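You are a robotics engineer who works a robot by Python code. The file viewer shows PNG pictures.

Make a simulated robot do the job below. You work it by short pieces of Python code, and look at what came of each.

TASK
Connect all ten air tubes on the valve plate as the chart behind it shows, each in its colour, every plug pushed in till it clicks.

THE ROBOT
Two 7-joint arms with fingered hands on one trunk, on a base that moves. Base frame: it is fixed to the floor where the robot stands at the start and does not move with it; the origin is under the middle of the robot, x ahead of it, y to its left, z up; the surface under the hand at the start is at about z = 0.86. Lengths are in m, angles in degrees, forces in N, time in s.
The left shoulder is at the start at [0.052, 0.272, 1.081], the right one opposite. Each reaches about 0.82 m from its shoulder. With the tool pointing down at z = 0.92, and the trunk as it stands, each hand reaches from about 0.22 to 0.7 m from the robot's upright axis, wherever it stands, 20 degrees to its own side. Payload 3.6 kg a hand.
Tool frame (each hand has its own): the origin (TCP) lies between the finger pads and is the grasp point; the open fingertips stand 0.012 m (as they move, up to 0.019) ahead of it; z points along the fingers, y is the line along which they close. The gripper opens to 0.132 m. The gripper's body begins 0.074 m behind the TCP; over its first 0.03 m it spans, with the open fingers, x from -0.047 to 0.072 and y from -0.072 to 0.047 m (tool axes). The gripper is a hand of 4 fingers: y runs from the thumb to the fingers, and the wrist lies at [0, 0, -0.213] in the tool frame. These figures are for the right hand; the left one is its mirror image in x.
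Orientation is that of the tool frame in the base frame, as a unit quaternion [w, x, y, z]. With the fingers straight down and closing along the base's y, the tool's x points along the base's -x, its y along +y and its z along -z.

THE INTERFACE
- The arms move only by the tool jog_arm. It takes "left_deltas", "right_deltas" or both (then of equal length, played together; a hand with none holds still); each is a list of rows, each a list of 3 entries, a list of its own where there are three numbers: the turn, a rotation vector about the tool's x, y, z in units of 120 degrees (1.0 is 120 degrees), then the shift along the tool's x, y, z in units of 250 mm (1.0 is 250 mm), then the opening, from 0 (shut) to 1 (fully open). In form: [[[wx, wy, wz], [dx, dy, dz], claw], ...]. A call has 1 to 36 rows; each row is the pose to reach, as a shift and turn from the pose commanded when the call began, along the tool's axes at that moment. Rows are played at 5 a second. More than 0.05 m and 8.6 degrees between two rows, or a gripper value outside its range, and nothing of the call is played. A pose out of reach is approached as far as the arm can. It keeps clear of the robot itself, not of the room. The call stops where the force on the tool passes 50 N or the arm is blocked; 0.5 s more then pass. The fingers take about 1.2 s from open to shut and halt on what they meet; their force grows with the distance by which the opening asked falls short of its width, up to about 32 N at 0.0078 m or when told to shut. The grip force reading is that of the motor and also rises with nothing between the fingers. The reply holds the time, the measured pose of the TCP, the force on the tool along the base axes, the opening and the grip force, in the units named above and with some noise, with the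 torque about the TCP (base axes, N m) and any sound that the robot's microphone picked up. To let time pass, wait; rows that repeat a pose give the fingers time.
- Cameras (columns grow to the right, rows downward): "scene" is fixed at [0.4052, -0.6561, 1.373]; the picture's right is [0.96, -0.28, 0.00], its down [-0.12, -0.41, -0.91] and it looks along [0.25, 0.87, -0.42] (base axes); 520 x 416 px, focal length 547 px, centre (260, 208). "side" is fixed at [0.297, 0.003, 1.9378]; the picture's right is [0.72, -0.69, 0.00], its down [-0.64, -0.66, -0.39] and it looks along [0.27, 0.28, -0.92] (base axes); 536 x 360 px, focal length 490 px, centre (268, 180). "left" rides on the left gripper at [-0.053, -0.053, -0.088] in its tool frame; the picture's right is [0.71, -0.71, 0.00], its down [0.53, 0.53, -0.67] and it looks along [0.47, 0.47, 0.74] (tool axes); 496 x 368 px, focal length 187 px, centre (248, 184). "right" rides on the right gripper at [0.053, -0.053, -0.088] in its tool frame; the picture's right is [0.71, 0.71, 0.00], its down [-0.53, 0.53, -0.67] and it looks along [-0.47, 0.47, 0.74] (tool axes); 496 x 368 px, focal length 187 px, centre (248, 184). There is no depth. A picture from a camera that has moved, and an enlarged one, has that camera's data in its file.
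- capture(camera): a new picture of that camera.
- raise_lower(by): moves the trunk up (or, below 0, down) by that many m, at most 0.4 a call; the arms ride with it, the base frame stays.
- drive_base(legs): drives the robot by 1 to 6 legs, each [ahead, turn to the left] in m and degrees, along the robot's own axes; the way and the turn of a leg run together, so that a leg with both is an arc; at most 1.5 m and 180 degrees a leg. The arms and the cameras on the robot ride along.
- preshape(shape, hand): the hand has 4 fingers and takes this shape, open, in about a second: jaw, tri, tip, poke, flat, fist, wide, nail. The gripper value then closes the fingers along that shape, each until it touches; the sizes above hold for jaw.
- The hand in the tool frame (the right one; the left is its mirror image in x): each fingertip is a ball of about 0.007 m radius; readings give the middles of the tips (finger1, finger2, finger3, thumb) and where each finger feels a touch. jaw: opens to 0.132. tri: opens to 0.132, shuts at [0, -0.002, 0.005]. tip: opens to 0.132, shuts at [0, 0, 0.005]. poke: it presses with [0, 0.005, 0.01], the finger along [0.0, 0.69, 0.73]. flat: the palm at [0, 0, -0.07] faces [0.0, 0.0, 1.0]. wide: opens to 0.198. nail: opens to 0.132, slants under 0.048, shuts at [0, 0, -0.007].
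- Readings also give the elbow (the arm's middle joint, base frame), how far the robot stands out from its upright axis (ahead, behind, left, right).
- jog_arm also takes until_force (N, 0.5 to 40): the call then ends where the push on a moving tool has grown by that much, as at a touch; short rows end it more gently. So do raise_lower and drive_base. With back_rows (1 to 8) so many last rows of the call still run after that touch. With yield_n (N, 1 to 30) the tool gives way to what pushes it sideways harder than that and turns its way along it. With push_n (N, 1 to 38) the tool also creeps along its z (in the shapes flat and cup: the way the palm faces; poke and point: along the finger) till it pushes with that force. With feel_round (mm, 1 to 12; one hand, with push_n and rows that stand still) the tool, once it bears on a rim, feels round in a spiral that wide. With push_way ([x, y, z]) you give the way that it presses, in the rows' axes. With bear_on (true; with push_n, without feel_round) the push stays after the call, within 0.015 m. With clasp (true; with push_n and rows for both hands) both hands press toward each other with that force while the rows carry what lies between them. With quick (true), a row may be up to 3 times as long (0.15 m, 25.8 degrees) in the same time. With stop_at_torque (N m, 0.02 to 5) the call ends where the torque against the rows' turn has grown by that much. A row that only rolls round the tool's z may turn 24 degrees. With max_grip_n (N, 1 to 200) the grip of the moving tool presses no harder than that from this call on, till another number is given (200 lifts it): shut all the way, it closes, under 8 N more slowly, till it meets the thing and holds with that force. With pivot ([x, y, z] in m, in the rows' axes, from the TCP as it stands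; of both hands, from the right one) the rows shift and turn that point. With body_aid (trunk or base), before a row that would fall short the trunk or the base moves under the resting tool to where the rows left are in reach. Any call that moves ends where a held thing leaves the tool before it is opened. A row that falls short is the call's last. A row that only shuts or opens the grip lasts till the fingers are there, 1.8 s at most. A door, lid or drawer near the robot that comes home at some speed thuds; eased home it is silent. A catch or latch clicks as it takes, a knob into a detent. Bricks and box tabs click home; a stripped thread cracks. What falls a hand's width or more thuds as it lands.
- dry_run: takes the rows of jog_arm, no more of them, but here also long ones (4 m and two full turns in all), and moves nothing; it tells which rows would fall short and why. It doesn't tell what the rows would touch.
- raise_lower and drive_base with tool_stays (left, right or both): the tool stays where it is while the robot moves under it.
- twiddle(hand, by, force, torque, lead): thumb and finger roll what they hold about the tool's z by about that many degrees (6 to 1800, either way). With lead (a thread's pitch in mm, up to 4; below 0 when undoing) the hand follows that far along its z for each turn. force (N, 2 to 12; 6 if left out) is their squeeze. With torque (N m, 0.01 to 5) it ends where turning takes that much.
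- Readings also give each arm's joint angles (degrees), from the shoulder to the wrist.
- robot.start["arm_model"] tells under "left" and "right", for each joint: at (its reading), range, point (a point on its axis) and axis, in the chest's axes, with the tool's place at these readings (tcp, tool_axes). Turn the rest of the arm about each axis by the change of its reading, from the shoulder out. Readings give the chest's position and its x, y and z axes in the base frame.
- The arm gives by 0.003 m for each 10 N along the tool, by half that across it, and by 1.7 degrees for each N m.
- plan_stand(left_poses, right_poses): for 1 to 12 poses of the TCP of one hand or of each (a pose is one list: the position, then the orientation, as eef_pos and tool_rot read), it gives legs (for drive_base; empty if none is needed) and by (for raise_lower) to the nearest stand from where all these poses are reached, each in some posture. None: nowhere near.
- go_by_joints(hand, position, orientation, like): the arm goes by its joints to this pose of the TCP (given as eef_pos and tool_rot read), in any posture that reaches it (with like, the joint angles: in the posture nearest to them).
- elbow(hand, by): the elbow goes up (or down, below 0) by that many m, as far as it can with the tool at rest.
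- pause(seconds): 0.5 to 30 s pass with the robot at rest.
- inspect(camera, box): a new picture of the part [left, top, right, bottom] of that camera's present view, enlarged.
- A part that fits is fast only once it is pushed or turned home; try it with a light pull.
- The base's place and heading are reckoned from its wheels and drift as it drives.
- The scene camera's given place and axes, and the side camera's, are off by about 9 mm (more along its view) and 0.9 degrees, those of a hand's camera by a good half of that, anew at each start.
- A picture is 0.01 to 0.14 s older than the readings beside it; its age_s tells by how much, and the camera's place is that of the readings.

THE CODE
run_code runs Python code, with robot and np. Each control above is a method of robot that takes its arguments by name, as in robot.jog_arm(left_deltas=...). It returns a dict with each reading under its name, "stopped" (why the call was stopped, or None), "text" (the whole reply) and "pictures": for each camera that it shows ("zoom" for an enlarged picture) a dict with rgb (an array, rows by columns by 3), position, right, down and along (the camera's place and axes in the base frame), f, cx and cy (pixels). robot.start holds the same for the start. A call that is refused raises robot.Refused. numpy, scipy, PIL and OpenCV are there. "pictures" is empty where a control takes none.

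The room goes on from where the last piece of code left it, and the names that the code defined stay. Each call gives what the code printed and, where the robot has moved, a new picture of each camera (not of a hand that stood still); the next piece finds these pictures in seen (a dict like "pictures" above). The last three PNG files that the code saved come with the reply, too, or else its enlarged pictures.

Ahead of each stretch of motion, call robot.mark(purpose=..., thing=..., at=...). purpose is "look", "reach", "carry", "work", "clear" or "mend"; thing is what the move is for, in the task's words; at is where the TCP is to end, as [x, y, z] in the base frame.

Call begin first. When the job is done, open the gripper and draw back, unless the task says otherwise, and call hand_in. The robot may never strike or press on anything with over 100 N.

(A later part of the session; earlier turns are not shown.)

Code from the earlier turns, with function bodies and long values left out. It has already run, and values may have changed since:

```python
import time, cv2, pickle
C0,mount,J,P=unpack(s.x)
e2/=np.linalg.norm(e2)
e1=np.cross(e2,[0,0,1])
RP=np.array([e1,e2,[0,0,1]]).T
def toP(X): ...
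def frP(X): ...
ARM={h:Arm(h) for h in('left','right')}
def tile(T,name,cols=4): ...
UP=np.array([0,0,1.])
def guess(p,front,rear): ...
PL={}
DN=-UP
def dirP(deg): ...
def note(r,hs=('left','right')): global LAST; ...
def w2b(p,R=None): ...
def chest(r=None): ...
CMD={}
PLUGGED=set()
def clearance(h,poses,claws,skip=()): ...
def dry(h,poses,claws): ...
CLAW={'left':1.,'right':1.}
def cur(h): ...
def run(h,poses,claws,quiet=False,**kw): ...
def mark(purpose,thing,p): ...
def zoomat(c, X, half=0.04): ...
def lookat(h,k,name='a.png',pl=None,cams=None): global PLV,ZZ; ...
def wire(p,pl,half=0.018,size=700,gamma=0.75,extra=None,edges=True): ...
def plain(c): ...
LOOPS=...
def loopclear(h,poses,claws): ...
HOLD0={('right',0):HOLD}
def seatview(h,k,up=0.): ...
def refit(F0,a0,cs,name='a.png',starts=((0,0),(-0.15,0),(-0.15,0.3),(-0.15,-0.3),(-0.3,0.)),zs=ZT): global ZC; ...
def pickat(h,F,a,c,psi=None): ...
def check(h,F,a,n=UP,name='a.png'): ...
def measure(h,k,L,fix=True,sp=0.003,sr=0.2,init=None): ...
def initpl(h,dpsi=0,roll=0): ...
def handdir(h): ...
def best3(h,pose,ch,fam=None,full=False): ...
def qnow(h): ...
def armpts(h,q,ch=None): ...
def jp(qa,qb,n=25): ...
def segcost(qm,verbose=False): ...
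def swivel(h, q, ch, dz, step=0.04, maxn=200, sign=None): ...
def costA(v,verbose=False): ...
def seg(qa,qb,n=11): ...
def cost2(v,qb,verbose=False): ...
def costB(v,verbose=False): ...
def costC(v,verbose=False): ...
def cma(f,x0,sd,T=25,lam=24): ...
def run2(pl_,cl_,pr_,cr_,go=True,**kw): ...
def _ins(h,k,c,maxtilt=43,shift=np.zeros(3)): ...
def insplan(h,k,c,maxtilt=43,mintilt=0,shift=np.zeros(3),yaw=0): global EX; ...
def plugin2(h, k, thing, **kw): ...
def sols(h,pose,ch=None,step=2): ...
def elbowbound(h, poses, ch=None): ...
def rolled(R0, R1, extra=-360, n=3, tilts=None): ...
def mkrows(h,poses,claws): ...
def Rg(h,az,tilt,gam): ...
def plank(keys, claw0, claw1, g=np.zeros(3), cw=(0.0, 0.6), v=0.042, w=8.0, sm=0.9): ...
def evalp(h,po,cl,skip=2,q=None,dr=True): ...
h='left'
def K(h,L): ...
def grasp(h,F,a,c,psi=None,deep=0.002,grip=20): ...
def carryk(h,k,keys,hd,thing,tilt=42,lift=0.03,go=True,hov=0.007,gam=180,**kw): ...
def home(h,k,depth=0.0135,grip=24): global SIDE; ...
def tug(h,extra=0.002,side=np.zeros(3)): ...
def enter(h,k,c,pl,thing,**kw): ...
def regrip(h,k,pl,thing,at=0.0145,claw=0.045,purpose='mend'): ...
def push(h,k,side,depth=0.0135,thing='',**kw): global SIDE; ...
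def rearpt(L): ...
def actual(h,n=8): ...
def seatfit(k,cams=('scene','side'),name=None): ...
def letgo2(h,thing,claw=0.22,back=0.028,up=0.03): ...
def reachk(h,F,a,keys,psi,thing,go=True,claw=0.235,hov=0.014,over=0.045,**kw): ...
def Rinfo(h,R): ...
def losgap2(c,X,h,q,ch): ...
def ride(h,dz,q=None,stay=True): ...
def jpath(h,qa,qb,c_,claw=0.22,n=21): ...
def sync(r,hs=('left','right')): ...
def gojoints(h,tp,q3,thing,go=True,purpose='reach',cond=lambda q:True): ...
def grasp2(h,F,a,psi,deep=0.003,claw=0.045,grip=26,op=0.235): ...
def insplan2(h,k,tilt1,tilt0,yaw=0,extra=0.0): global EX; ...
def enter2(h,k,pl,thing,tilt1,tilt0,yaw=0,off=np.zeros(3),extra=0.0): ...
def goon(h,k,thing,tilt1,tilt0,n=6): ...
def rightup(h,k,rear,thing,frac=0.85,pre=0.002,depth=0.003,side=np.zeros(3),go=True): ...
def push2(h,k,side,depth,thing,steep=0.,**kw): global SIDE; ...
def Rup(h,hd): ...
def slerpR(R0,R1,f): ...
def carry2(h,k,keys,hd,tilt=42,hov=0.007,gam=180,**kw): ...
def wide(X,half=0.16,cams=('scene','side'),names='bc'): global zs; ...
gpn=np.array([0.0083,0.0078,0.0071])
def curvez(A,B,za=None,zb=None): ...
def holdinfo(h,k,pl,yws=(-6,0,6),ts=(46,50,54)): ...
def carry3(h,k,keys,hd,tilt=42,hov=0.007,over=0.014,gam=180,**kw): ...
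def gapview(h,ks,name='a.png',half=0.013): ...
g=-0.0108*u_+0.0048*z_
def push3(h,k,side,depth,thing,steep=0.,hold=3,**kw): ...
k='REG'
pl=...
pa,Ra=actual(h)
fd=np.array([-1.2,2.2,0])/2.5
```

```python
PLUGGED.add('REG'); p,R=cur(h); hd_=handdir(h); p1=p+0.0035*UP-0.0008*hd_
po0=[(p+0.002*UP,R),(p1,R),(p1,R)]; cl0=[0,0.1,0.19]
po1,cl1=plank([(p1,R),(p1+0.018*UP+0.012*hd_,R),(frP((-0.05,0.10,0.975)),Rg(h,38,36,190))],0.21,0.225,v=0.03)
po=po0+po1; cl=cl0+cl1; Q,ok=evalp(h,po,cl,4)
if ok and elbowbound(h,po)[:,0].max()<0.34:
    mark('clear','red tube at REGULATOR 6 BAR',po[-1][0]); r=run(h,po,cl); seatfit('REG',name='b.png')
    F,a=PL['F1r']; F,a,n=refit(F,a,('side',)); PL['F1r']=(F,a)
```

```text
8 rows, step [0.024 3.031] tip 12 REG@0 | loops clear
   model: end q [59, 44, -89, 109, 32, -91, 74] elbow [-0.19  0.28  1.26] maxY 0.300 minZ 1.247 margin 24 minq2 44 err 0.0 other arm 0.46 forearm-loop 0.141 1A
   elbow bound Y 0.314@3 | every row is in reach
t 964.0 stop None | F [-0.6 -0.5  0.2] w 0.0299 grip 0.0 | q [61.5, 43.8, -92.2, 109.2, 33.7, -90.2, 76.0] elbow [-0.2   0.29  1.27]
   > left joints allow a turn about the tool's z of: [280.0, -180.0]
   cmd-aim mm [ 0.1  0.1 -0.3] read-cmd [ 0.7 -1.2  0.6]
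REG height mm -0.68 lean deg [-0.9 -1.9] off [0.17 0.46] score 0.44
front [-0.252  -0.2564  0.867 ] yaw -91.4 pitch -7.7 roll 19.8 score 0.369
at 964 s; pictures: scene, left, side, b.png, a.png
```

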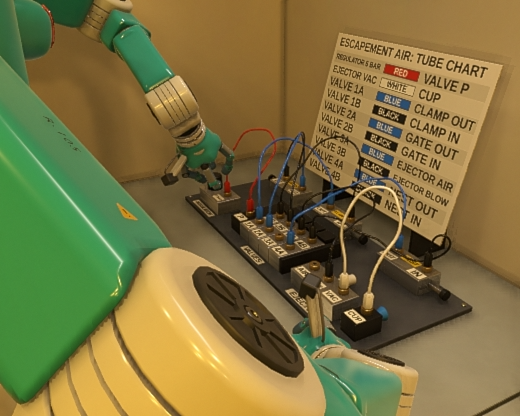

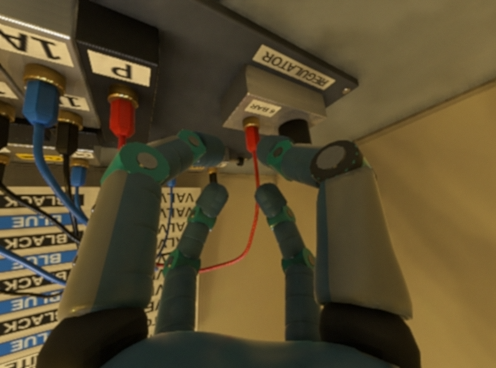

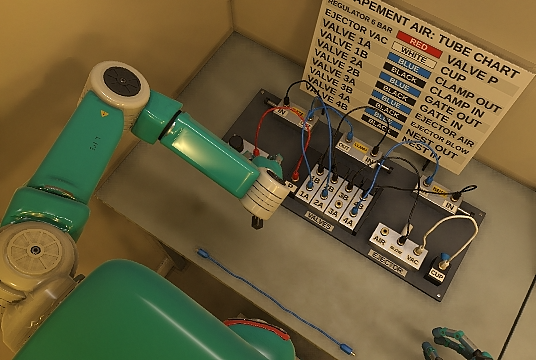

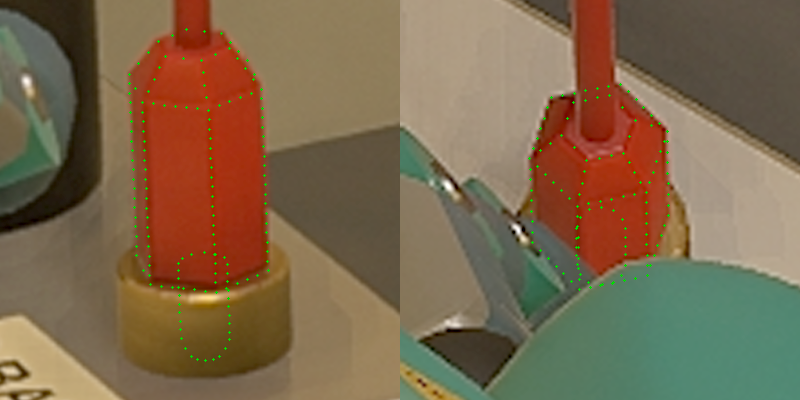

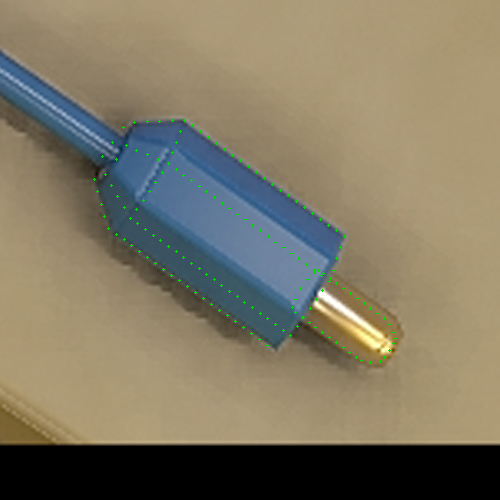

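```python
F=frP((-0.252,-0.2564,0.8662)); a=dirP(-91); PL['F1r']=(F,a)
LOOPS['red']=np.array([frP(x) for x in [(0,0.039,0.935),(0.01,0.045,0.97),(0.04,0.07,1.01),(0.075,0.11,1.035),(0.075,0.16,1.03),(0.04,0.175,1.0),(0.008,0.152,0.965),(0,0.146,0.935)]])
LOOPS['3B']=np.array([frP(x) for x in [(0.046,-0.076,0.935),(0.055,-0.08,0.97),(0.09,-0.11,0.99),(0.11,-0.17,0.985),(0.08,-0.22,0.97),(0.03,-0.235,0.965),(0.003,-0.232,0.955),(0,-0.231,0.935)]])
print(toP(cur('right')[0]).round(3),Rinfo('right',cur('right')[1]),toP(armpts('right',qnow('right'))[0]).round(3),np.degrees(ARM['right'].lim).round().astype(int).tolist())
for hh in ('right','left'):
    pp=pickat(hh,F,a,0,45); print(hh,clearance(hh,[pp],[0.225])); sols(hh,pp,None,4)
    g_=gpn*np.array([-1 if hh=='right' else 1,1,1])
    for hd in (165,180,195):
        R1=Rg(hh,hd-180,50,180); pq=(P['AIR']+0.0125*UP-R1@g_,R1); print('  AIR',hd,clearance(hh,[pq],[0],skip=('AIR',)),'|',loopclear(hh,[pq],[0]),'|',best3(hh,pq,chest(),full=True))
print([l for l in LAST['text'].split('\n') if 'stand' in l or 'ahead' in l] if 'text' in LAST else list(LAST))
```

```text
[-0.16  -0.38   0.935] [ 80.  63. 360.] [-0.492 -0.414  1.365] [[-66, 170], [-23, 147], [-147, 147], [2, 144], [-164, 164], [-115, 115], [-172, 172]]
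right tip 0 table@0, dip 2 table@0, mid 7 table@0, pip 13 table@0
     [83, -17, -136, 71, 105, -76, -35] [-0.23 -0.25  1.28] 5
     [57, -2, -104, 72, 63, -107, -38] [-0.25 -0.35  1.18] 7
  AIR 165 tip 3 AIR@0, dip 4 block@0, mid 11 block@0, pip 12 block@0 | loops clear | (29, [52, 7, -88, 72, 4, -80, 63], [-0.25, -0.4, 1.17])
  AIR 180 tip 3 AIR@0, dip 4 block@0, mid 9 block@0, pip 20 BLOW@0 | 3B loop 15 mid@0 | (38, [51, 15, -88, 81, -1, -69, 54], [-0.25, -0.45, 1.17])
  AIR 195 tip 3 AIR@0, dip 4 block@0, mid 6 block@0, pip 13 block@0 | 3B loop 7 pip@0 | (45, [50, 23, -88, 86, -3, -55, 45], [-0.25, -0.49, 1.18])
left tip 0 table@0, dip 2 table@0, mid 7 table@0, pip 13 table@0
     [88, -10, -144, 89, -39, -33, -77] [-0.19 -0.01  1.3 ] 2
     [61, 12, -112, 90, 7, -19, -166] [-0.19  0.13  1.2 ] 6
     [32, 16, -80, 90, 40, -35, 126] [-0.29  0.18  1.11] 38
     [5, 1, -48, 89, 35, -58, 88] [-0.43  0.13  1.05] 23
  AIR 165 tip 3 AIR@0, dip 4 block@0, mid 10 block@0, pip 12 block@0 | loops clear | (31, [52, 8, -88, 73, 0, -62, 49], [-0.22, 0.12, 1.17])
  AIR 180 tip 3 AIR@0, dip 4 block@0, mid 9 block@0, pip 20 BLOW@0 | 3B loop 14 mid@0 | (22, [54, 0, -88, 64, 3, -73, 58], [-0.23, 0.07, 1.17])
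  AIR 195 tip 3 AIR@0, dip 4 block@0, mid 6 block@0, pip 13 block@0 | 3B loop 6 pip@0 | -1
['stands out: [0.481, 0.26, 0.499, 0.599]']
at 964 s; pictures: none, as the robot has not moved
```

```python
h='left'; print(toP(cur(h)[0]).round(3),Rinfo(h,cur(h)[1]))
KR=[(-0.12,0.01,0.985,30,15,168),(-0.205,-0.14,0.965,-80,16,42)]
po,Q=reachk(h,F,a,KR,45,'last blue tube',go=False,w=8.3,over=0.04); print(np.degrees(Q[::2]).round().astype(int)); pp=pickat(h,F,a,0,45); print(dry(h,po+[(pp[0]-0.005*UP,pp[1])],[0.23]*(len(po)+1)))
```

```text
[-0.05   0.1    0.975] [ 38.  36. 190.]
18 rows, step [0.031 7.096] tip 14 table@17, dip 15 table@17 | loops clear
   model: end q [27, 15, -73, 93, 40, -42, 119] elbow [-0.31  0.18  1.09] maxY 0.280 minZ 1.092 margin 24 minq2 15 err 0.0 other arm 0.16 forearm-loop 0.196 1A
   elbow bound Y 0.291@0 | every row is in reach
[[ 61  43 -91 109  35 -90  77]
 [ 58  41 -84 112  42 -91  82]
 [ 55  38 -78 114  47 -90  88]
 [ 52  33 -76 114  49 -87  95]
 [ 49  28 -75 113  48 -82 102]
 [ 45  24 -74 110  46 -75 108]
 [ 39  21 -72 107  44 -66 114]
 [ 32  18 -71 102  42 -55 118]
 [ 27  15 -72  96  40 -45 120]]
every row is in reach
at 964 s; pictures: scene, side
```

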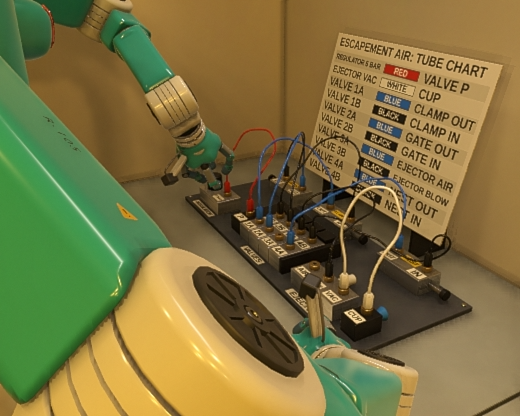

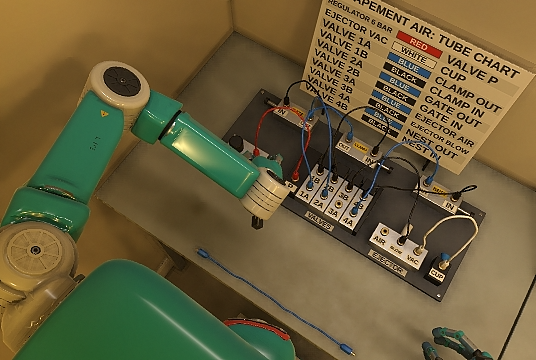

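```python
r=reachk(h,F,a,KR,45,'last blue tube',w=8.3,over=0.04,claw=0.23); pa,Ra=actual(h); print('actual-cmd',((pa-cur(h)[0])@RP*1000).round(1)); F2,a2=check(h,F,a)
```

```text
18 rows, step [0.031 7.096] tip 14 table@17, dip 15 table@17 | loops clear
   model: end q [27, 15, -73, 93, 40, -42, 119] elbow [-0.31  0.18  1.09] maxY 0.280 minZ 1.092 margin 24 minq2 15 err 0.0 other arm 0.16 forearm-loop 0.196 1A
   elbow bound Y 0.291@0 | every row is in reach
t 968.0 stop None | F [ 0.4  0.2 -0.6] w 0.0299 grip 0.1 | q [23.2, 13.0, -68.9, 92.9, 39.9, -44.8, 114.4] elbow [-0.34  0.18  1.08]
   > left joints allow a turn about the tool's z of: [270.0, -90.0]
   cmd-aim mm [-0.6 -0.1  0.2] read-cmd [-1.8 -1.3  0.9]
actual-cmd [ 0.8 -2.2 -1.3]
   moved mm [0.5 1.  0. ] deg -1.7 score 0.325
at 968 s; pictures: scene, left, side, a.png
```

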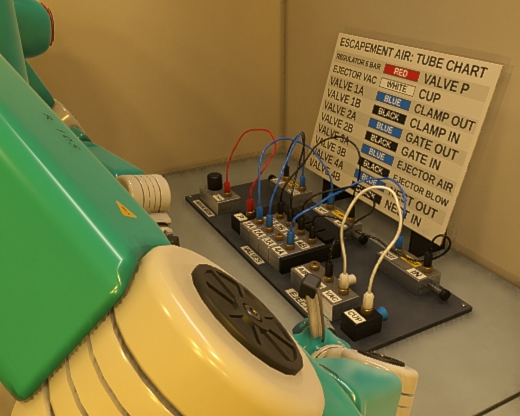

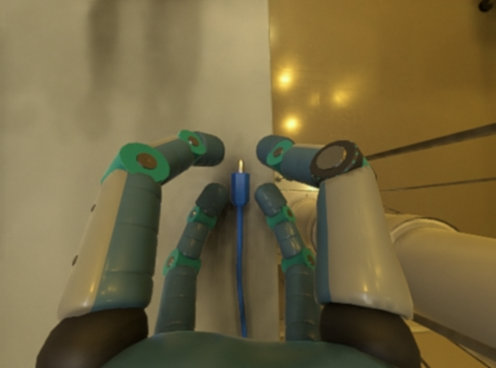

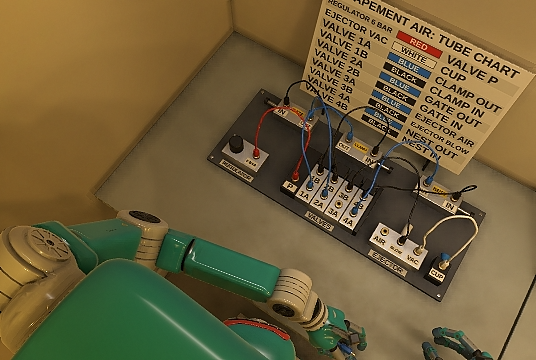

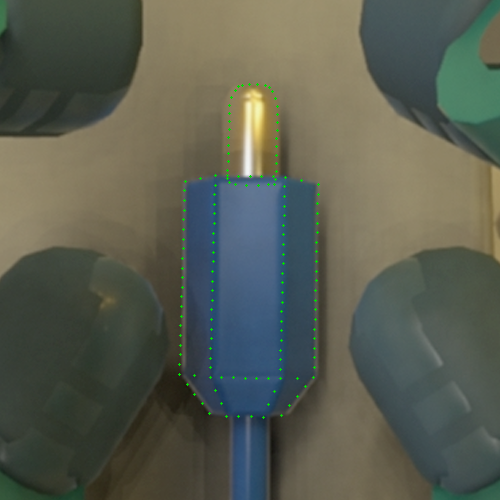

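```python
F,a=F2,a2; r=grasp2(h,F,a,45,deep=0.003,claw=0.05,grip=26,op=0.22); HOLD=HOLD0[(h,0)]; k='AIR'
KC=[(-0.25,-0.262,0.895,-91,43,0),(-0.205,-0.255,0.945,-80,25,35),(-0.13,-0.23,0.968,-35,18,115),(-0.05,-0.198,0.958,-12,35,172)]
po,cl=carry3(h,k,KC,172,tilt=45,w=8.3,v=0.036,over=0.016); Q,ok=evalp(h,po,cl); print(np.degrees(Q[::3]).round().astype(int))
```

```text
t 980.3 stop None | F [-0.   0.4  3.7] w 0.0191 grip 26.4 | q [24.7, 13.2, -70.9, 88.8, 43.8, -41.0, 111.0] elbow [-0.33  0.18  1.09]
   > left_touch: [-, [0.0052, 0.0121, 0.0081], [0.0111, 0.0042, 0.0076], -]
   > left joints allow a turn about the tool's z of: [290.0, -100.0]
   cmd-aim mm [-0.1  0.2  0.2] read-cmd [-0.1  1.4  1.8]
   tips [[0.0006, 0.0004, -0.0025], [-0.0001, 0.0141, 0.0032], [0.0135, 0.0, 0.0026], [-0.0002, -0.0074, -0.0002]]
20 rows, step [0.024 7.506] tip 18 AIR@17, dip 18 BLOW@17 | 3B loop 17 mid@19
   model: end q [70, 5, -104, 72, 23, -64, 65] elbow [-0.18  0.07  1.25] maxY 0.179 minZ 1.089 margin 28 minq2 5 err 0.0 other arm 0.15 forearm-loop 0.152 white
   elbow bound Y 0.182@0 | every row is in reach
[[  25   14  -70   92   42  -44  114]
 [  36   12  -71   98   39  -63  114]
 [  49   11  -74   96   42  -73  104]
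 [  59   10  -78   92   45  -76   89]
 [  67   10  -85   89   43  -75   76]
 [  72   10  -94   87   36  -71   66]
 [  71    6 -103   75   24  -66   65]]
at 983 s; pictures: scene, left, side, a.png
```

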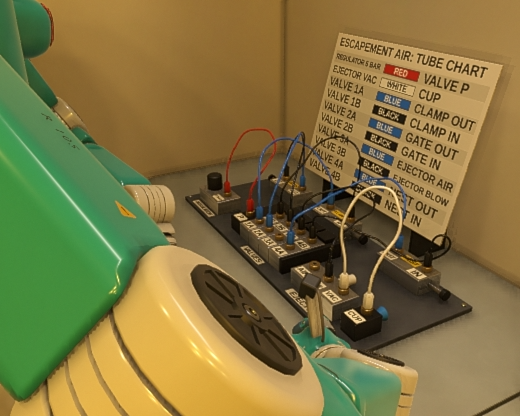

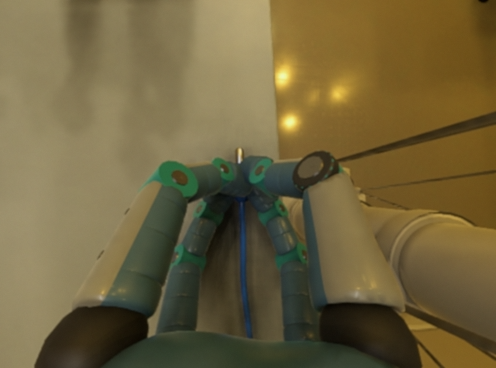

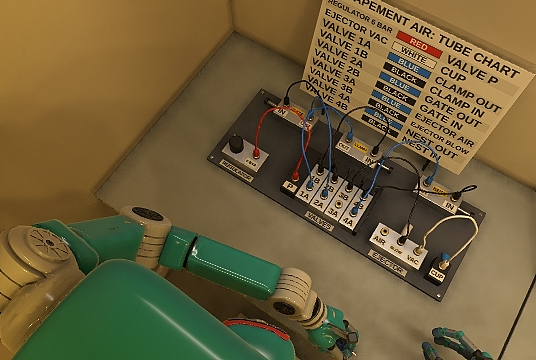

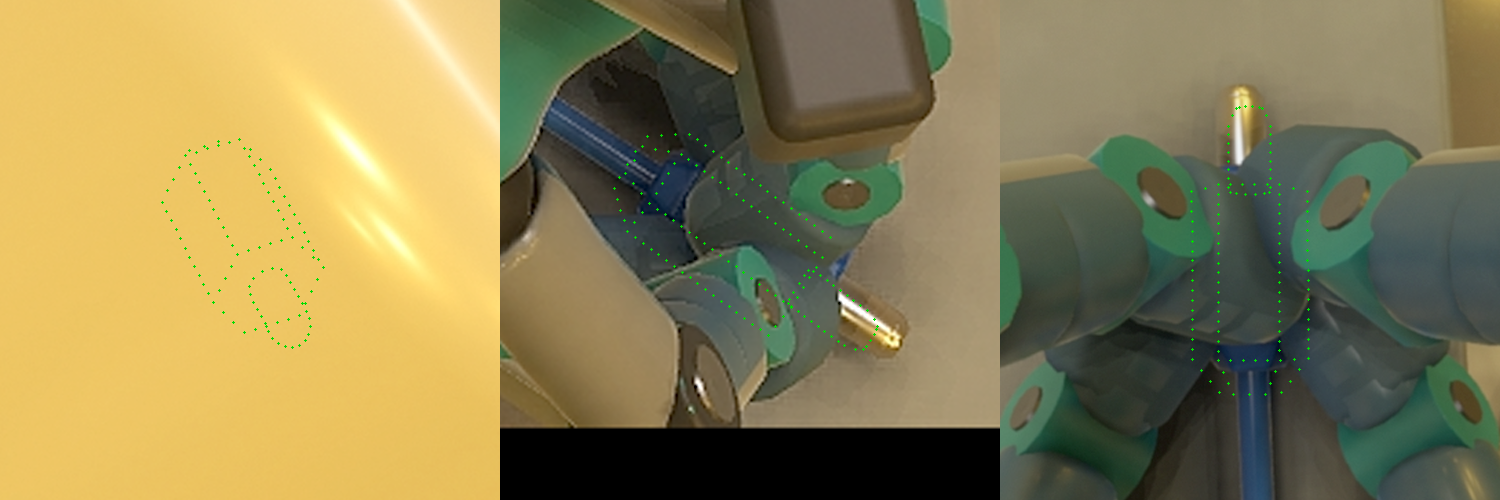

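```python
mark('carry','last blue tube to EJECTOR AIR',po[-1][0]); r=run(h,po,cl); print('   tips',r[h+'_fingertips']); pa,Ra=actual(h); print('actual-cmd',((pa-cur(h)[0])@RP*1000).round(1)); lookat(h,k)
```

```text
t 987.2 stop None | F [-0.4  0.3  0.3] w 0.019 grip 26.2 | q [68.4, 5.5, -101.6, 72.6, 21.2, -65.2, 63.1] elbow [-0.19  0.08  1.24]
   > left_touch: [-, [0.0046, 0.0127, 0.0083], [0.0104, 0.0034, 0.008], -]
   > left joints allow a turn about the tool's z of: [90.0, -150.0]
   cmd-aim mm [ 0.1 -0.1 -0.2] read-cmd [1.  0.1 0.7]
   tips [[0.0015, -0.0002, -0.0041], [-0.0001, 0.0141, 0.0032], [0.0135, 0.0, 0.0026], [-0.0002, -0.0074, -0.0002]]
actual-cmd [1.1 0.2 0.1]
at 990 s; pictures: scene, left, side, a.png
```

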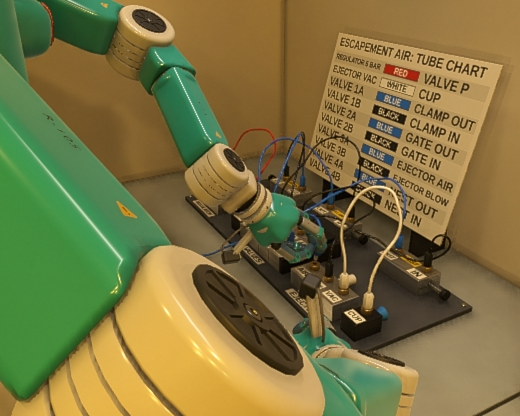

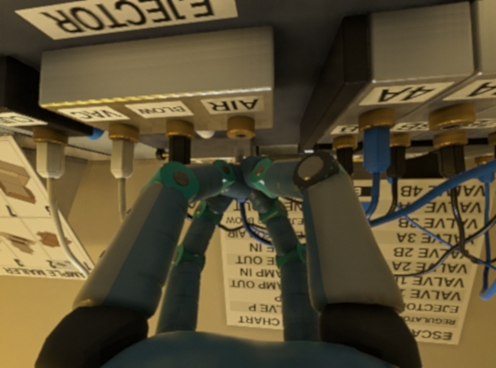

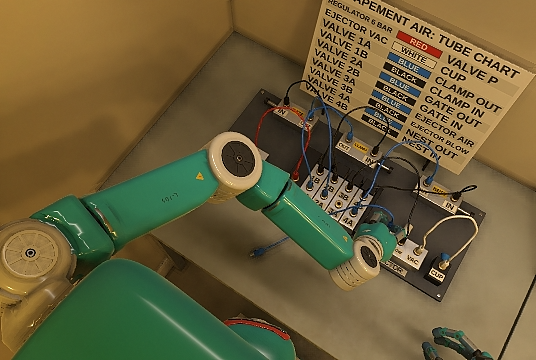

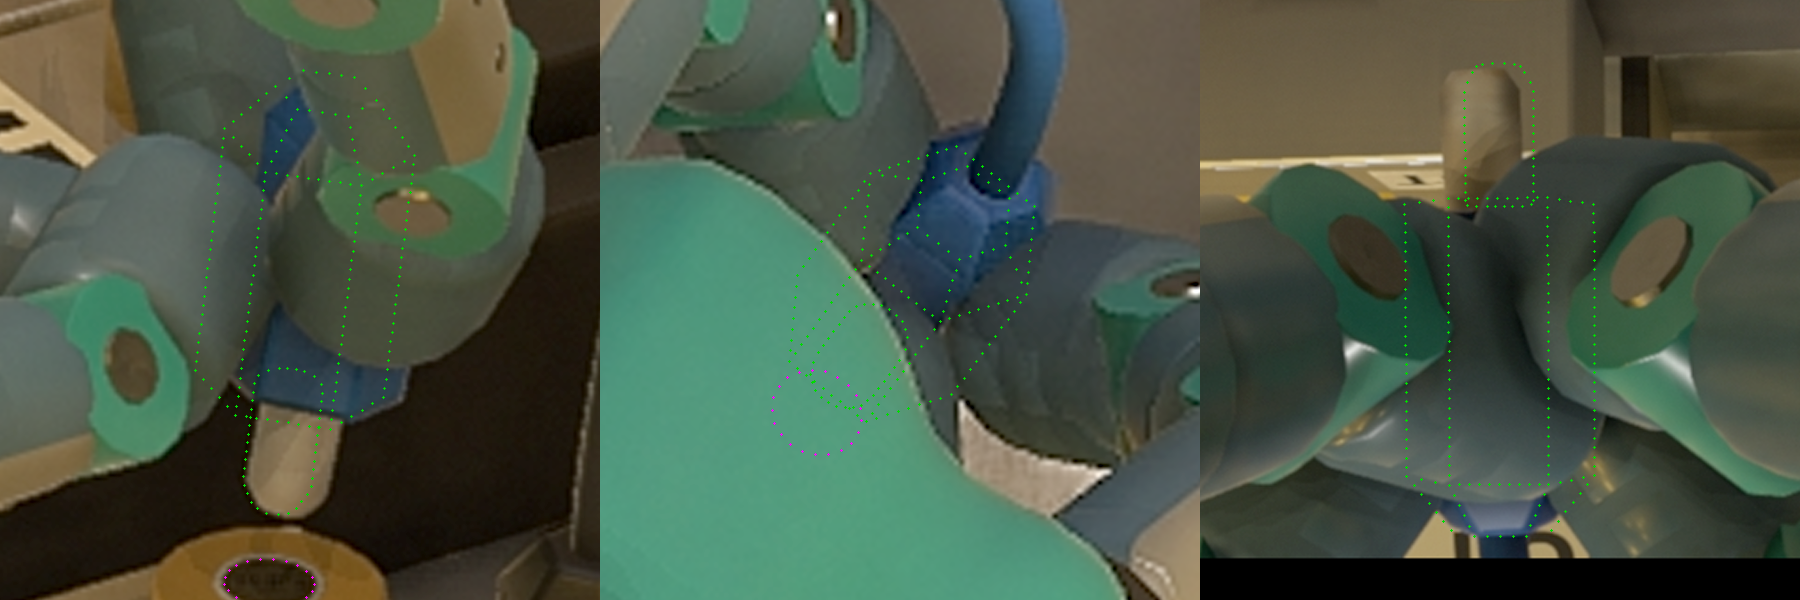

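```python
pl=measure(h,k,[('pinsil',(287,518)),('pinsil',(246,475)),('pinsil',(337,460)),('front',(253,400)),('front',(354,419)),('front',(404,396)),('front',(233,377)),('rearc',(995,180)),('sil',(930,142)),('sil',(1056,195)),('sil',(300,88)),('pinsil',(1441,120)),('pinsil',(1521,120)),('pinsil',(1482,67)),('rear',(1477,537)),('rear',(1530,535))],init=initpl(h,3,0))
holdinfo(h,k,pl,(-5,0,5),(48,52))
```

```text
ports ['3A', 'AIR'] shift [0.5 0.1 0.2] [-0.2 -0.3 -0. ] res px 0.1
res [ 0.3  1.   0.3  0.3  0.4 -0.2  0.3  0.1  0.3 -1.1 -0.9 -0.4 -0.2 -0.4
 -0.1 -0.2  0.3  0.6  0.1 -0.2 -0.  -0.4 -0.1] tip sd mm [0.3 0.3 0.1]
tip - port mm [ 0.6 -1.5  7.2] axis [-0.164 -0.02  -0.986]
psi 54.2 side -2.4
0.0249 [0.0081 0.0085 0.0057] [0.0067 0.007  0.0029] [ -6.  54. 183.]
-5 48 [-11.  48. 183.] tip 3 AIR@0, dip 5 block@0, mid 13 block@0, pip 16 block@0 | 3B loop 19 mid@0
-5 52 [-11.  52. 183.] tip 2 AIR@0, dip 3 block@0, mid 10 block@0, pip 13 block@0 | loops clear
0 48 [ -6.  48. 183.] tip 3 AIR@0, dip 5 block@0, mid 12 block@0, pip 20 block@0 | 3B loop 17 mid@0
0 52 [ -6.  52. 183.] tip 2 AIR@0, dip 3 block@0, mid 9 block@0, pip 17 block@0 | 3B loop 18 mid@0
5 48 [ -1.  48. 183.] tip 3 AIR@0, dip 5 block@0, mid 11 BLOW@0 | 3B loop 14 mid@0
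5 52 [ -1.  52. 183.] tip 2 AIR@0, dip 3 block@0, mid 8 block@0, pip 20 block@0 | 3B loop 15 mid@0
at 993 s; pictures: a.png
```

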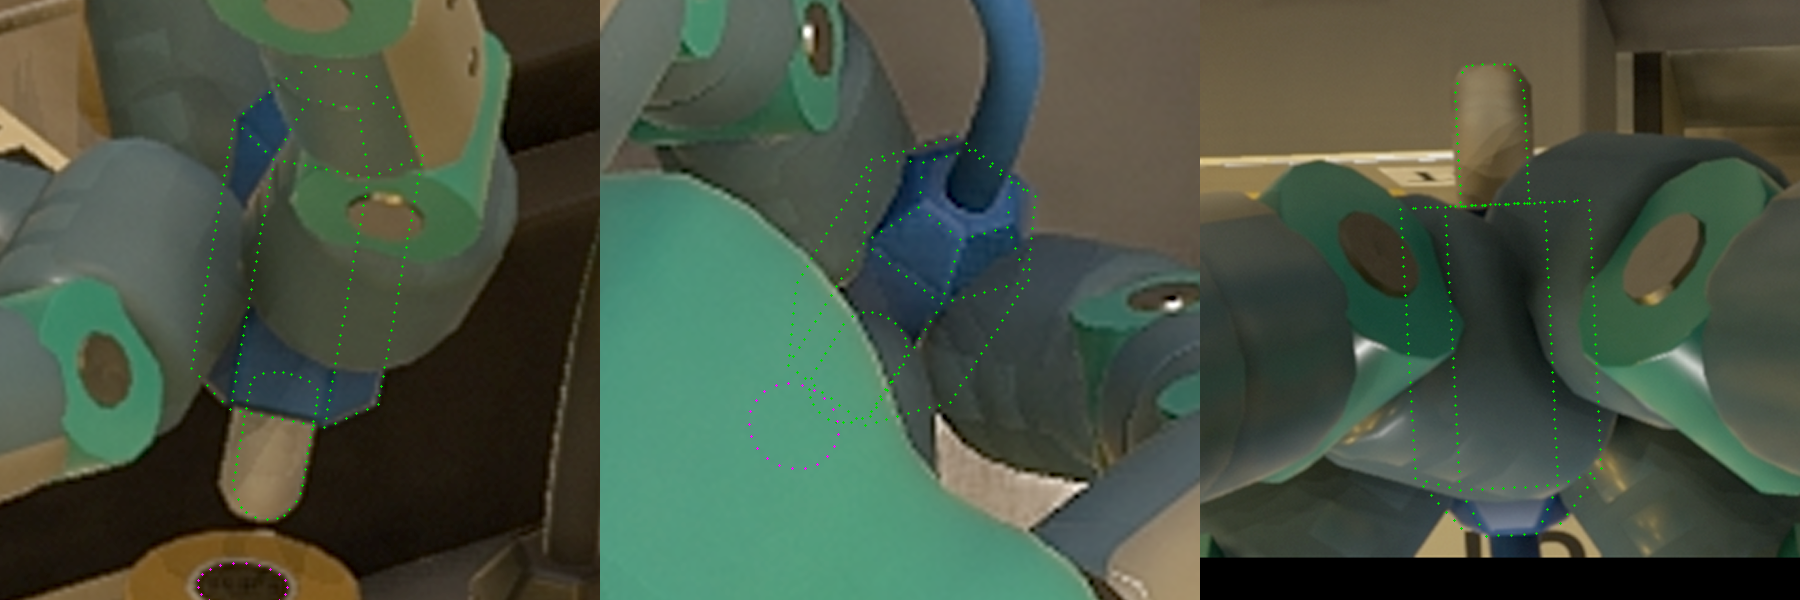

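```python
r=enter2(h,k,pl,'blue tube plug into EJECTOR AIR',51,52,yaw=-3); pa,Ra=actual(h); print('actual-cmd',((pa-cur(h)[0])@RP*1000).round(1))
```

```text
lever 0.0249 hand tilt 54.2 left to the hole 3.2
12 seated: tip 2 AIR@12, dip 4 block@12, mid 11 block@12, pip 15 block@12 | 3B loop 17 mid@0 | every row is in reach
t 997.5 stop None | F [ 2.4 -1.8  4.8] w 0.0182 grip 26.0 | q [66.0, 3.9, -105.5, 71.2, 11.9, -66.6, 66.3] elbow [-0.19  0.07  1.23]
   > left_touch: [-, [0.0028, 0.0112, 0.0077], [0.0098, 0.0027, 0.0071], -]
   > left joints allow a turn about the tool's z of: [80.0, -150.0]
   cmd-aim mm [-0.3 -0.1  0.4] read-cmd [ 1.4 -1.   1.7]
F toward hand -2.6, sideways 1.4
actual-cmd [ 1.6 -1.   0.3]
at 1000 s; pictures: scene, left, side, a.png
```

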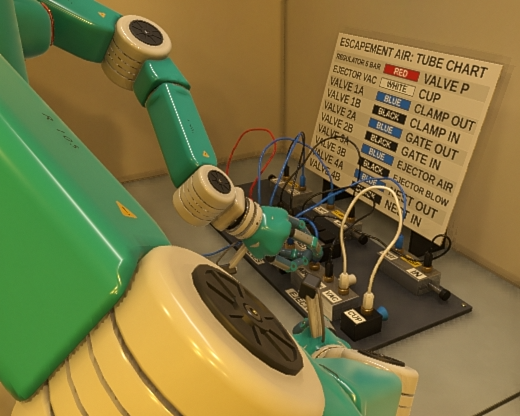

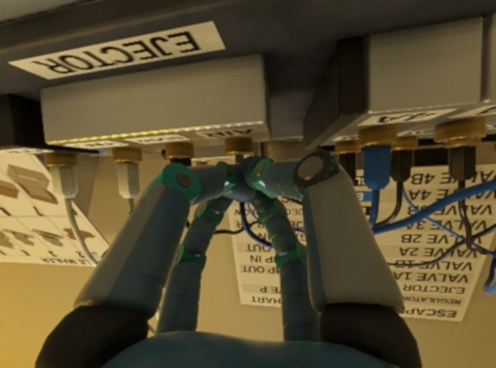

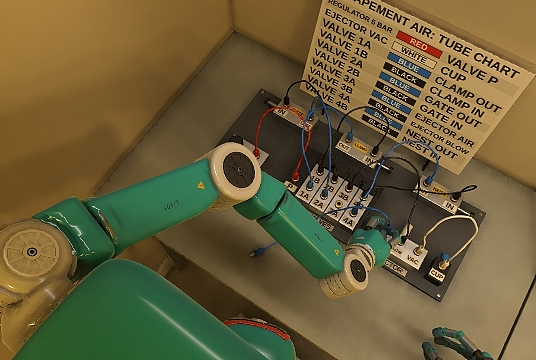

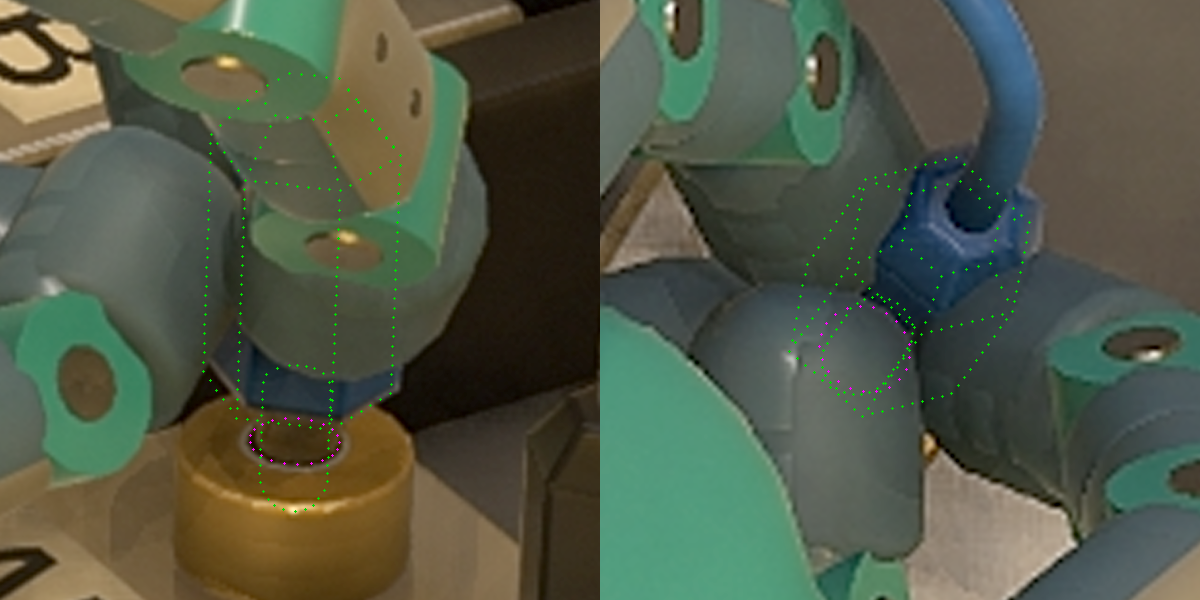

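```python
CLAW[h]=0; r=push3(h,k,0.0009*handdir(h)-0.0004*e2,0.012,'blue tube plug into EJECTOR AIR',0,max_grip_n=200); seatview(h,k)
```

```text
t 1003.1 stop None | F [ 2.5  1.8 15.4] w 0.0155 grip 32.0 | q [65.9, 2.8, -106.9, 69.5, 11.6, -66.0, 67.6] elbow [-0.2   0.07  1.22]
   > left_mean force: [1.28, 2.26, 15.5]
   > left_touch: [-, [0.0028, 0.0113, 0.0078], [0.0106, 0.0024, 0.007], -]
   > right_mean force: [0.14, -0.14, 0.22]
   > left joints allow a turn about the tool's z of: [70.0, -150.0]
   > heard: snap
   cmd-aim mm [ 0.4  0.1 -0.2] read-cmd [ 1.5 -0.6  8.5]
   tips [[0.016, 0.0001, -0.0148], [-0.0002, 0.0125, 0.0027], [0.0117, 0.0003, 0.0029], [-0.0002, 0.0003, -0.0041]] F toward hand -2.2
at 1005 s; pictures: scene, left, side, a.png
```

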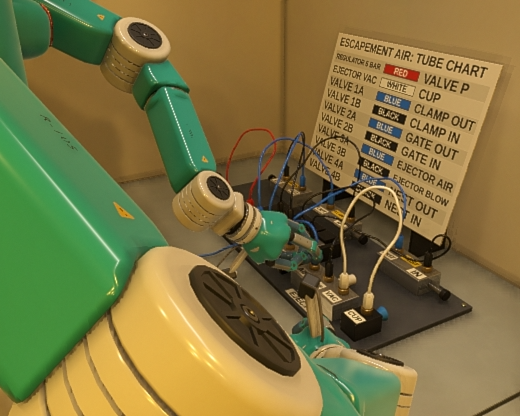

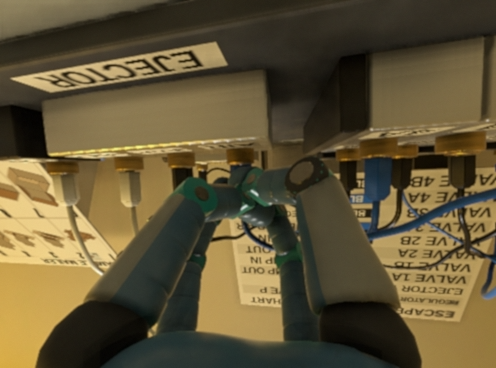

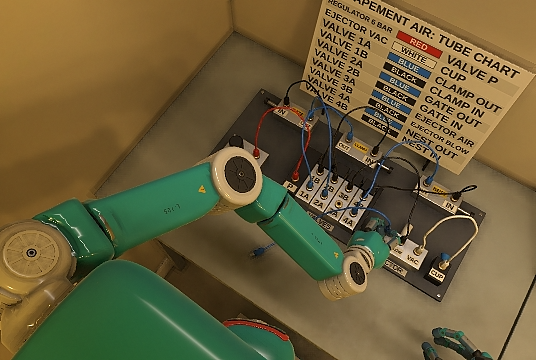

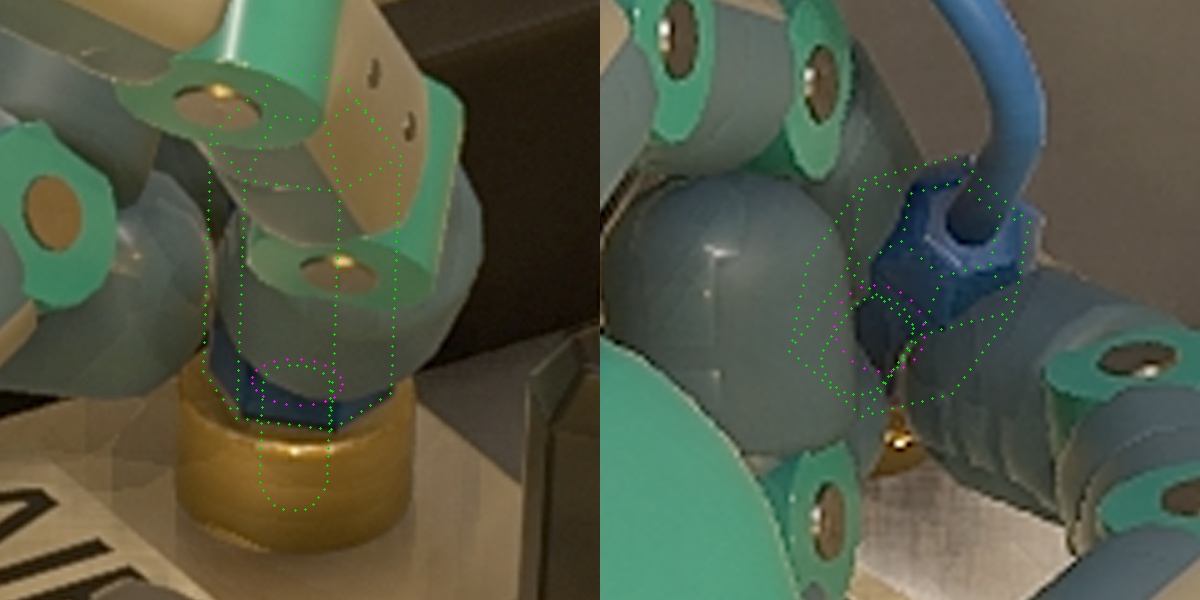

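```python
PLUGGED.add('AIR')
def gapview2(h,ks,name='a.png',half=0.017,cols=4):
    T=[]; pa,Ra=actual(h,4); keep=CMD[h]; CMD[h]=w2b(pa,Ra)
    try:
        for kk in ks:
            z=zoomat(h,P[kk],0.022); im=np.ascontiguousarray(wire(z,(P[kk]-0.003*UP,DN,e1),half,450,0.55,edges=False)[::-1,::-1]); cv2.putText(im,kk,(8,28),0,0.9,(255,255,0),2); T.append(im)
    finally: CMD[h]=keep
    print('cam above ports mm',round((z['position']-P[kk])[2]*1000,1)); tile(T,name,cols)
gapview2(h,['CUP','VAC','BLOW','4B','4A','3B','2B','2A'],'b.png')
Ff,yw=guess(plain('side'),np.array([253.5,253.5]),np.array([263,251])); F,a,n=refit(Ff,np.array([np.cos(yw),np.sin(yw),0]),('side',))
```

```text
cam above ports mm 3.6
front [-0.1895  0.0254  0.8662] yaw 147.1 pitch -4.2 roll -0.5 score 0.35
at 1010 s; pictures: b.png, a.png
```

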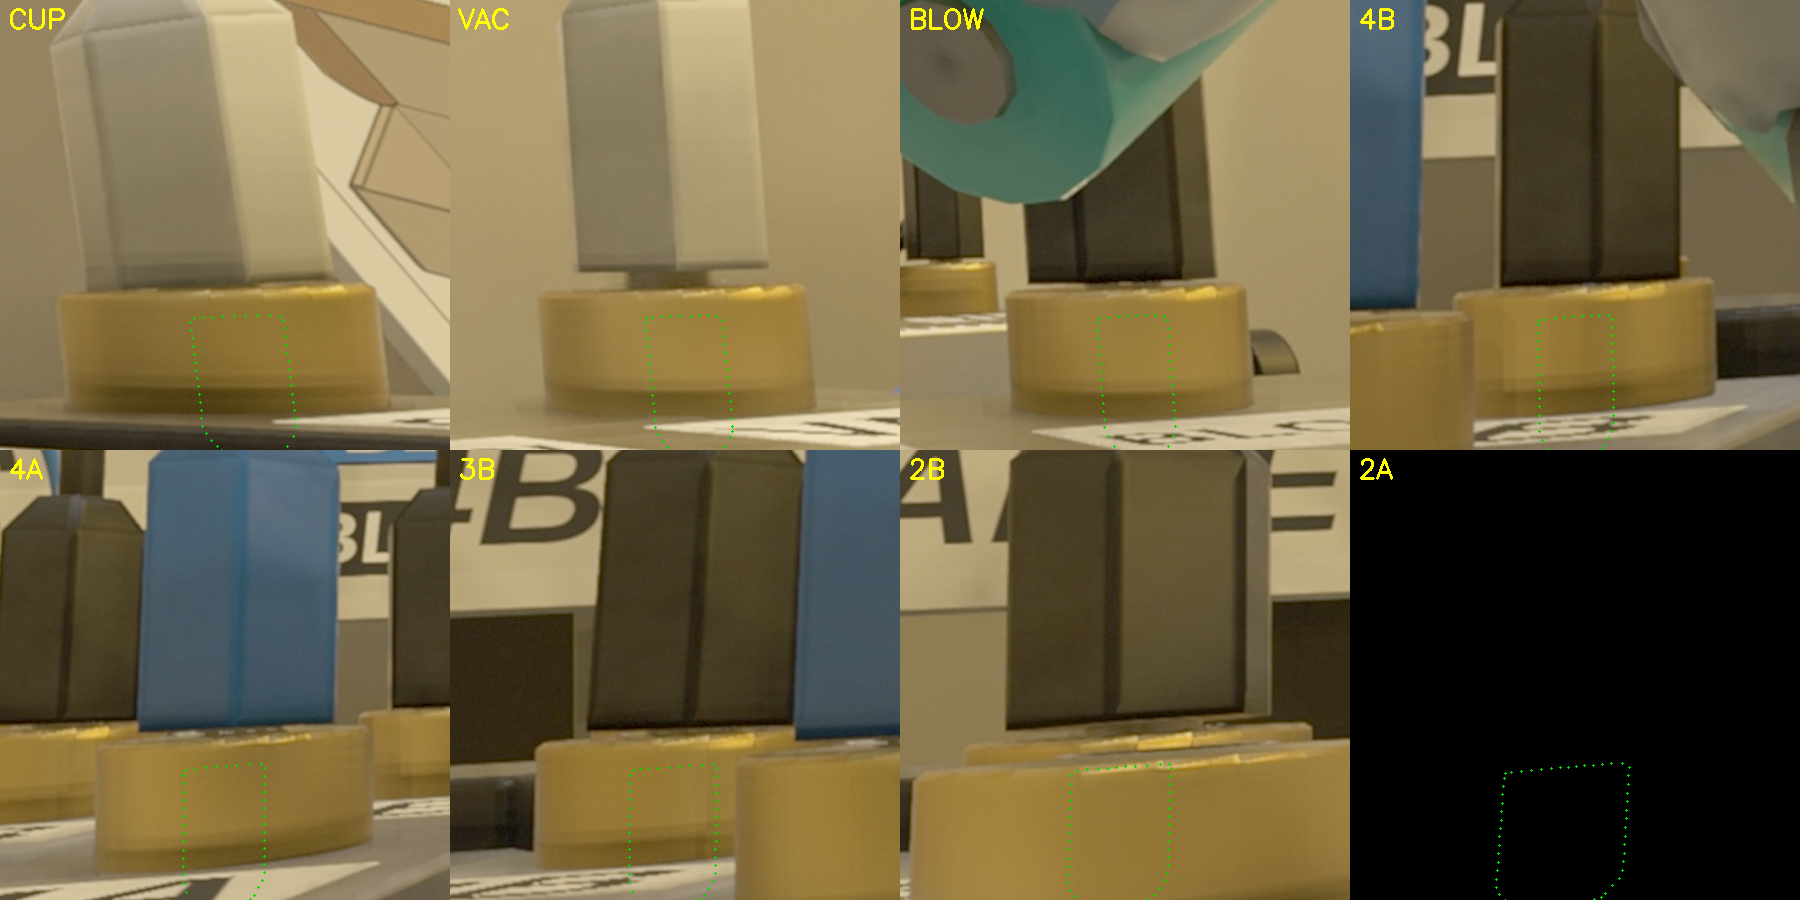

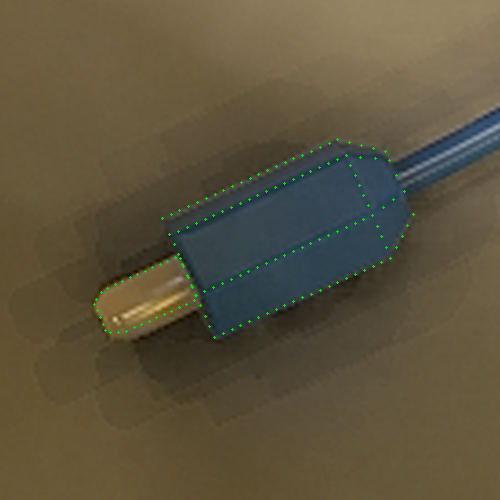

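```python
PL['last']=(F,a); p,R=cur(h); hd_=handdir(h); p1=p+0.0062*(UP-0.2*hd_)
po0=[(p+0.6*(p1-p),R),(p1,R),(p1,R),(p1,R)]; cl0=[0,0,0.11,0.14]
for hdv in (160,170):
    R2=Rg(h,hdv-180,33,180); pe=P['VAC']+0.0175*UP-R2@g; hd2=dirP(hdv)
    po1,_=plank([(p1,R),(p1+0.007*hd_+0.016*UP,Rg(h,-9,46,183)),(frP((-0.05,-0.2,0.952)),Rg(h,-10,38,182)),(frP((-0.052,-0.255,0.953)),Rg(h,hdv-180,33,180)),(pe+0.016*hd2+0.012*UP,R2),(pe,R2)],0.2,0.25,v=0.02,sm=0.6)
    cl1=list(np.interp(np.arange(len(po1)),[0,2,6],[0.16,0.21,0.24])); po=po0+po1; cl=cl0+cl1; Q,ok=evalp(h,po,cl,5); print(clearance(h,po1[-3:]+[(pe-0.0015*UP,R2)],[0.24]*3+[0.05],skip=('VAC',)))
```

```text
14 rows, step [0.02  3.962] tip 1 VAC@7, dip 9 block@8, mid 16 BLOW@8 | white loop 13 tip@11, 3B loop 4 mid@12
   model: end q [68, -7, -92, 49, 39, -52, 31] elbow [-0.21  0.02  1.23] maxY 0.084 minZ 1.219 margin 16 minq2 -7 err 0.0 other arm 0.17 forearm-loop 0.107 white
   elbow bound Y 0.108@5 | every row is in reach
tip 5 block@2, dip 9 block@2, mid 12 BLOW@3
14 rows, step [0.019 3.92 ] tip 1 VAC@7, dip 7 BLOW@8, mid 15 BLOW@8 | white loop 14 tip@11, 3B loop 3 mid@13
   model: end q [67, -12, -90, 42, 37, -57, 37] elbow [-0.22 -0.01  1.23] maxY 0.084 minZ 1.219 margin 11 minq2 -12 err 0.0 other arm 0.16 forearm-loop 0.109 white
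   elbow bound Y 0.108@5 | left hand would fall short: row 13, 14 (row 13: the arm would meet the robot's body; short by 0.013 m and 0.0 degrees; the last pose is in reach with the trunk moved by -0.05 m; with body_aid the robot looks for a place 
tip 5 block@2, dip 7 BLOW@2, mid 11 BLOW@3
at 1012 s; pictures: scene, side
```

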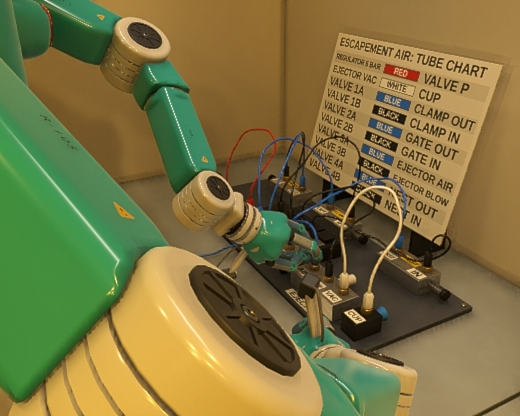

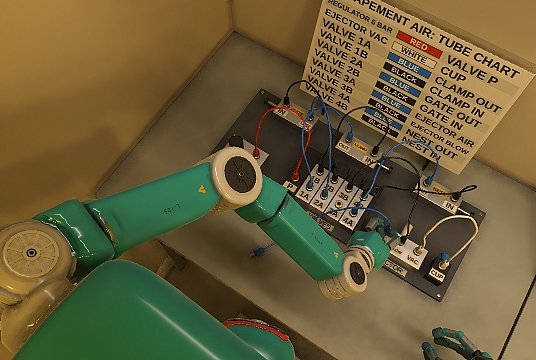

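```python
hdv=156; R2=Rg(h,hdv-180,36,180); pe=P['VAC']+0.0178*UP-R2@g; hd2=dirP(hdv)
po1,_=plank([(p1,R),(p1+0.007*hd_+0.016*UP,Rg(h,-9,46,183)),(frP((-0.05,-0.198,0.952)),Rg(h,-14,39,182)),(frP((-0.052,-0.25,0.953)),Rg(h,hdv-180,36,180)),(pe+0.016*hd2+0.012*UP,R2),(pe,R2)],0.2,0.25,v=0.02,sm=0.6)
cl1=list(np.interp(np.arange(len(po1)),[0,2,6],[0.16,0.21,0.24])); po=po0+po1; cl=cl0+cl1; Q,ok=evalp(h,po,cl,5); print(clearance(h,po1[-3:]+[(pe-0.0015*UP,R2)],[0.24]*3+[0.05],skip=('VAC',)))
d=dry(h,po+[(pe-0.007*UP,R2)],cl+[0.06]); print(d[:100])
if ok and 'every row' in d:
    mark('mend','VAC plug, to press it down in its play',pe); r=run(h,po,cl); seatfit('AIR',name='b.png'); HOLD=HOLD0[(h,0)]; lookat(h,'VAC',pl=(P['VAC']+0.001*UP,DN,e1))
```

```text
14 rows, step [0.019 3.851] tip 1 VAC@7, dip 7 BLOW@8, mid 15 BLOW@8 | white loop 12 tip@11, 3B loop 3 mid@12
   model: end q [68, -4, -96, 53, 36, -49, 33] elbow [-0.2   0.03  1.23] maxY 0.089 minZ 1.219 margin 19 minq2 -4 err 0.0 other arm 0.17 forearm-loop 0.111 white
   elbow bound Y 0.114@6 | every row is in reach
tip 4 block@2, dip 7 BLOW@2, mid 12 BLOW@3
every row is in reach
t 1017.3 stop None | F [-0.7  1.  -0.1] w 0.0312 grip 0.0 | q [70.8, -4.3, -99.9, 54.1, 38.6, -47.4, 37.0] elbow [-0.2   0.03  1.24]
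   > left joints allow a turn about the tool's z of: [40.0, -130.0]
   cmd-aim mm [-0.4  0.1  0.5] read-cmd [ 0.9 -0.4  0.1]
AIR height mm -0.47 lean deg [ 1.6 -1.4] off [0.06 0.08] score 0.44
at 1017 s; pictures: scene, left, side, b.png, a.png
```

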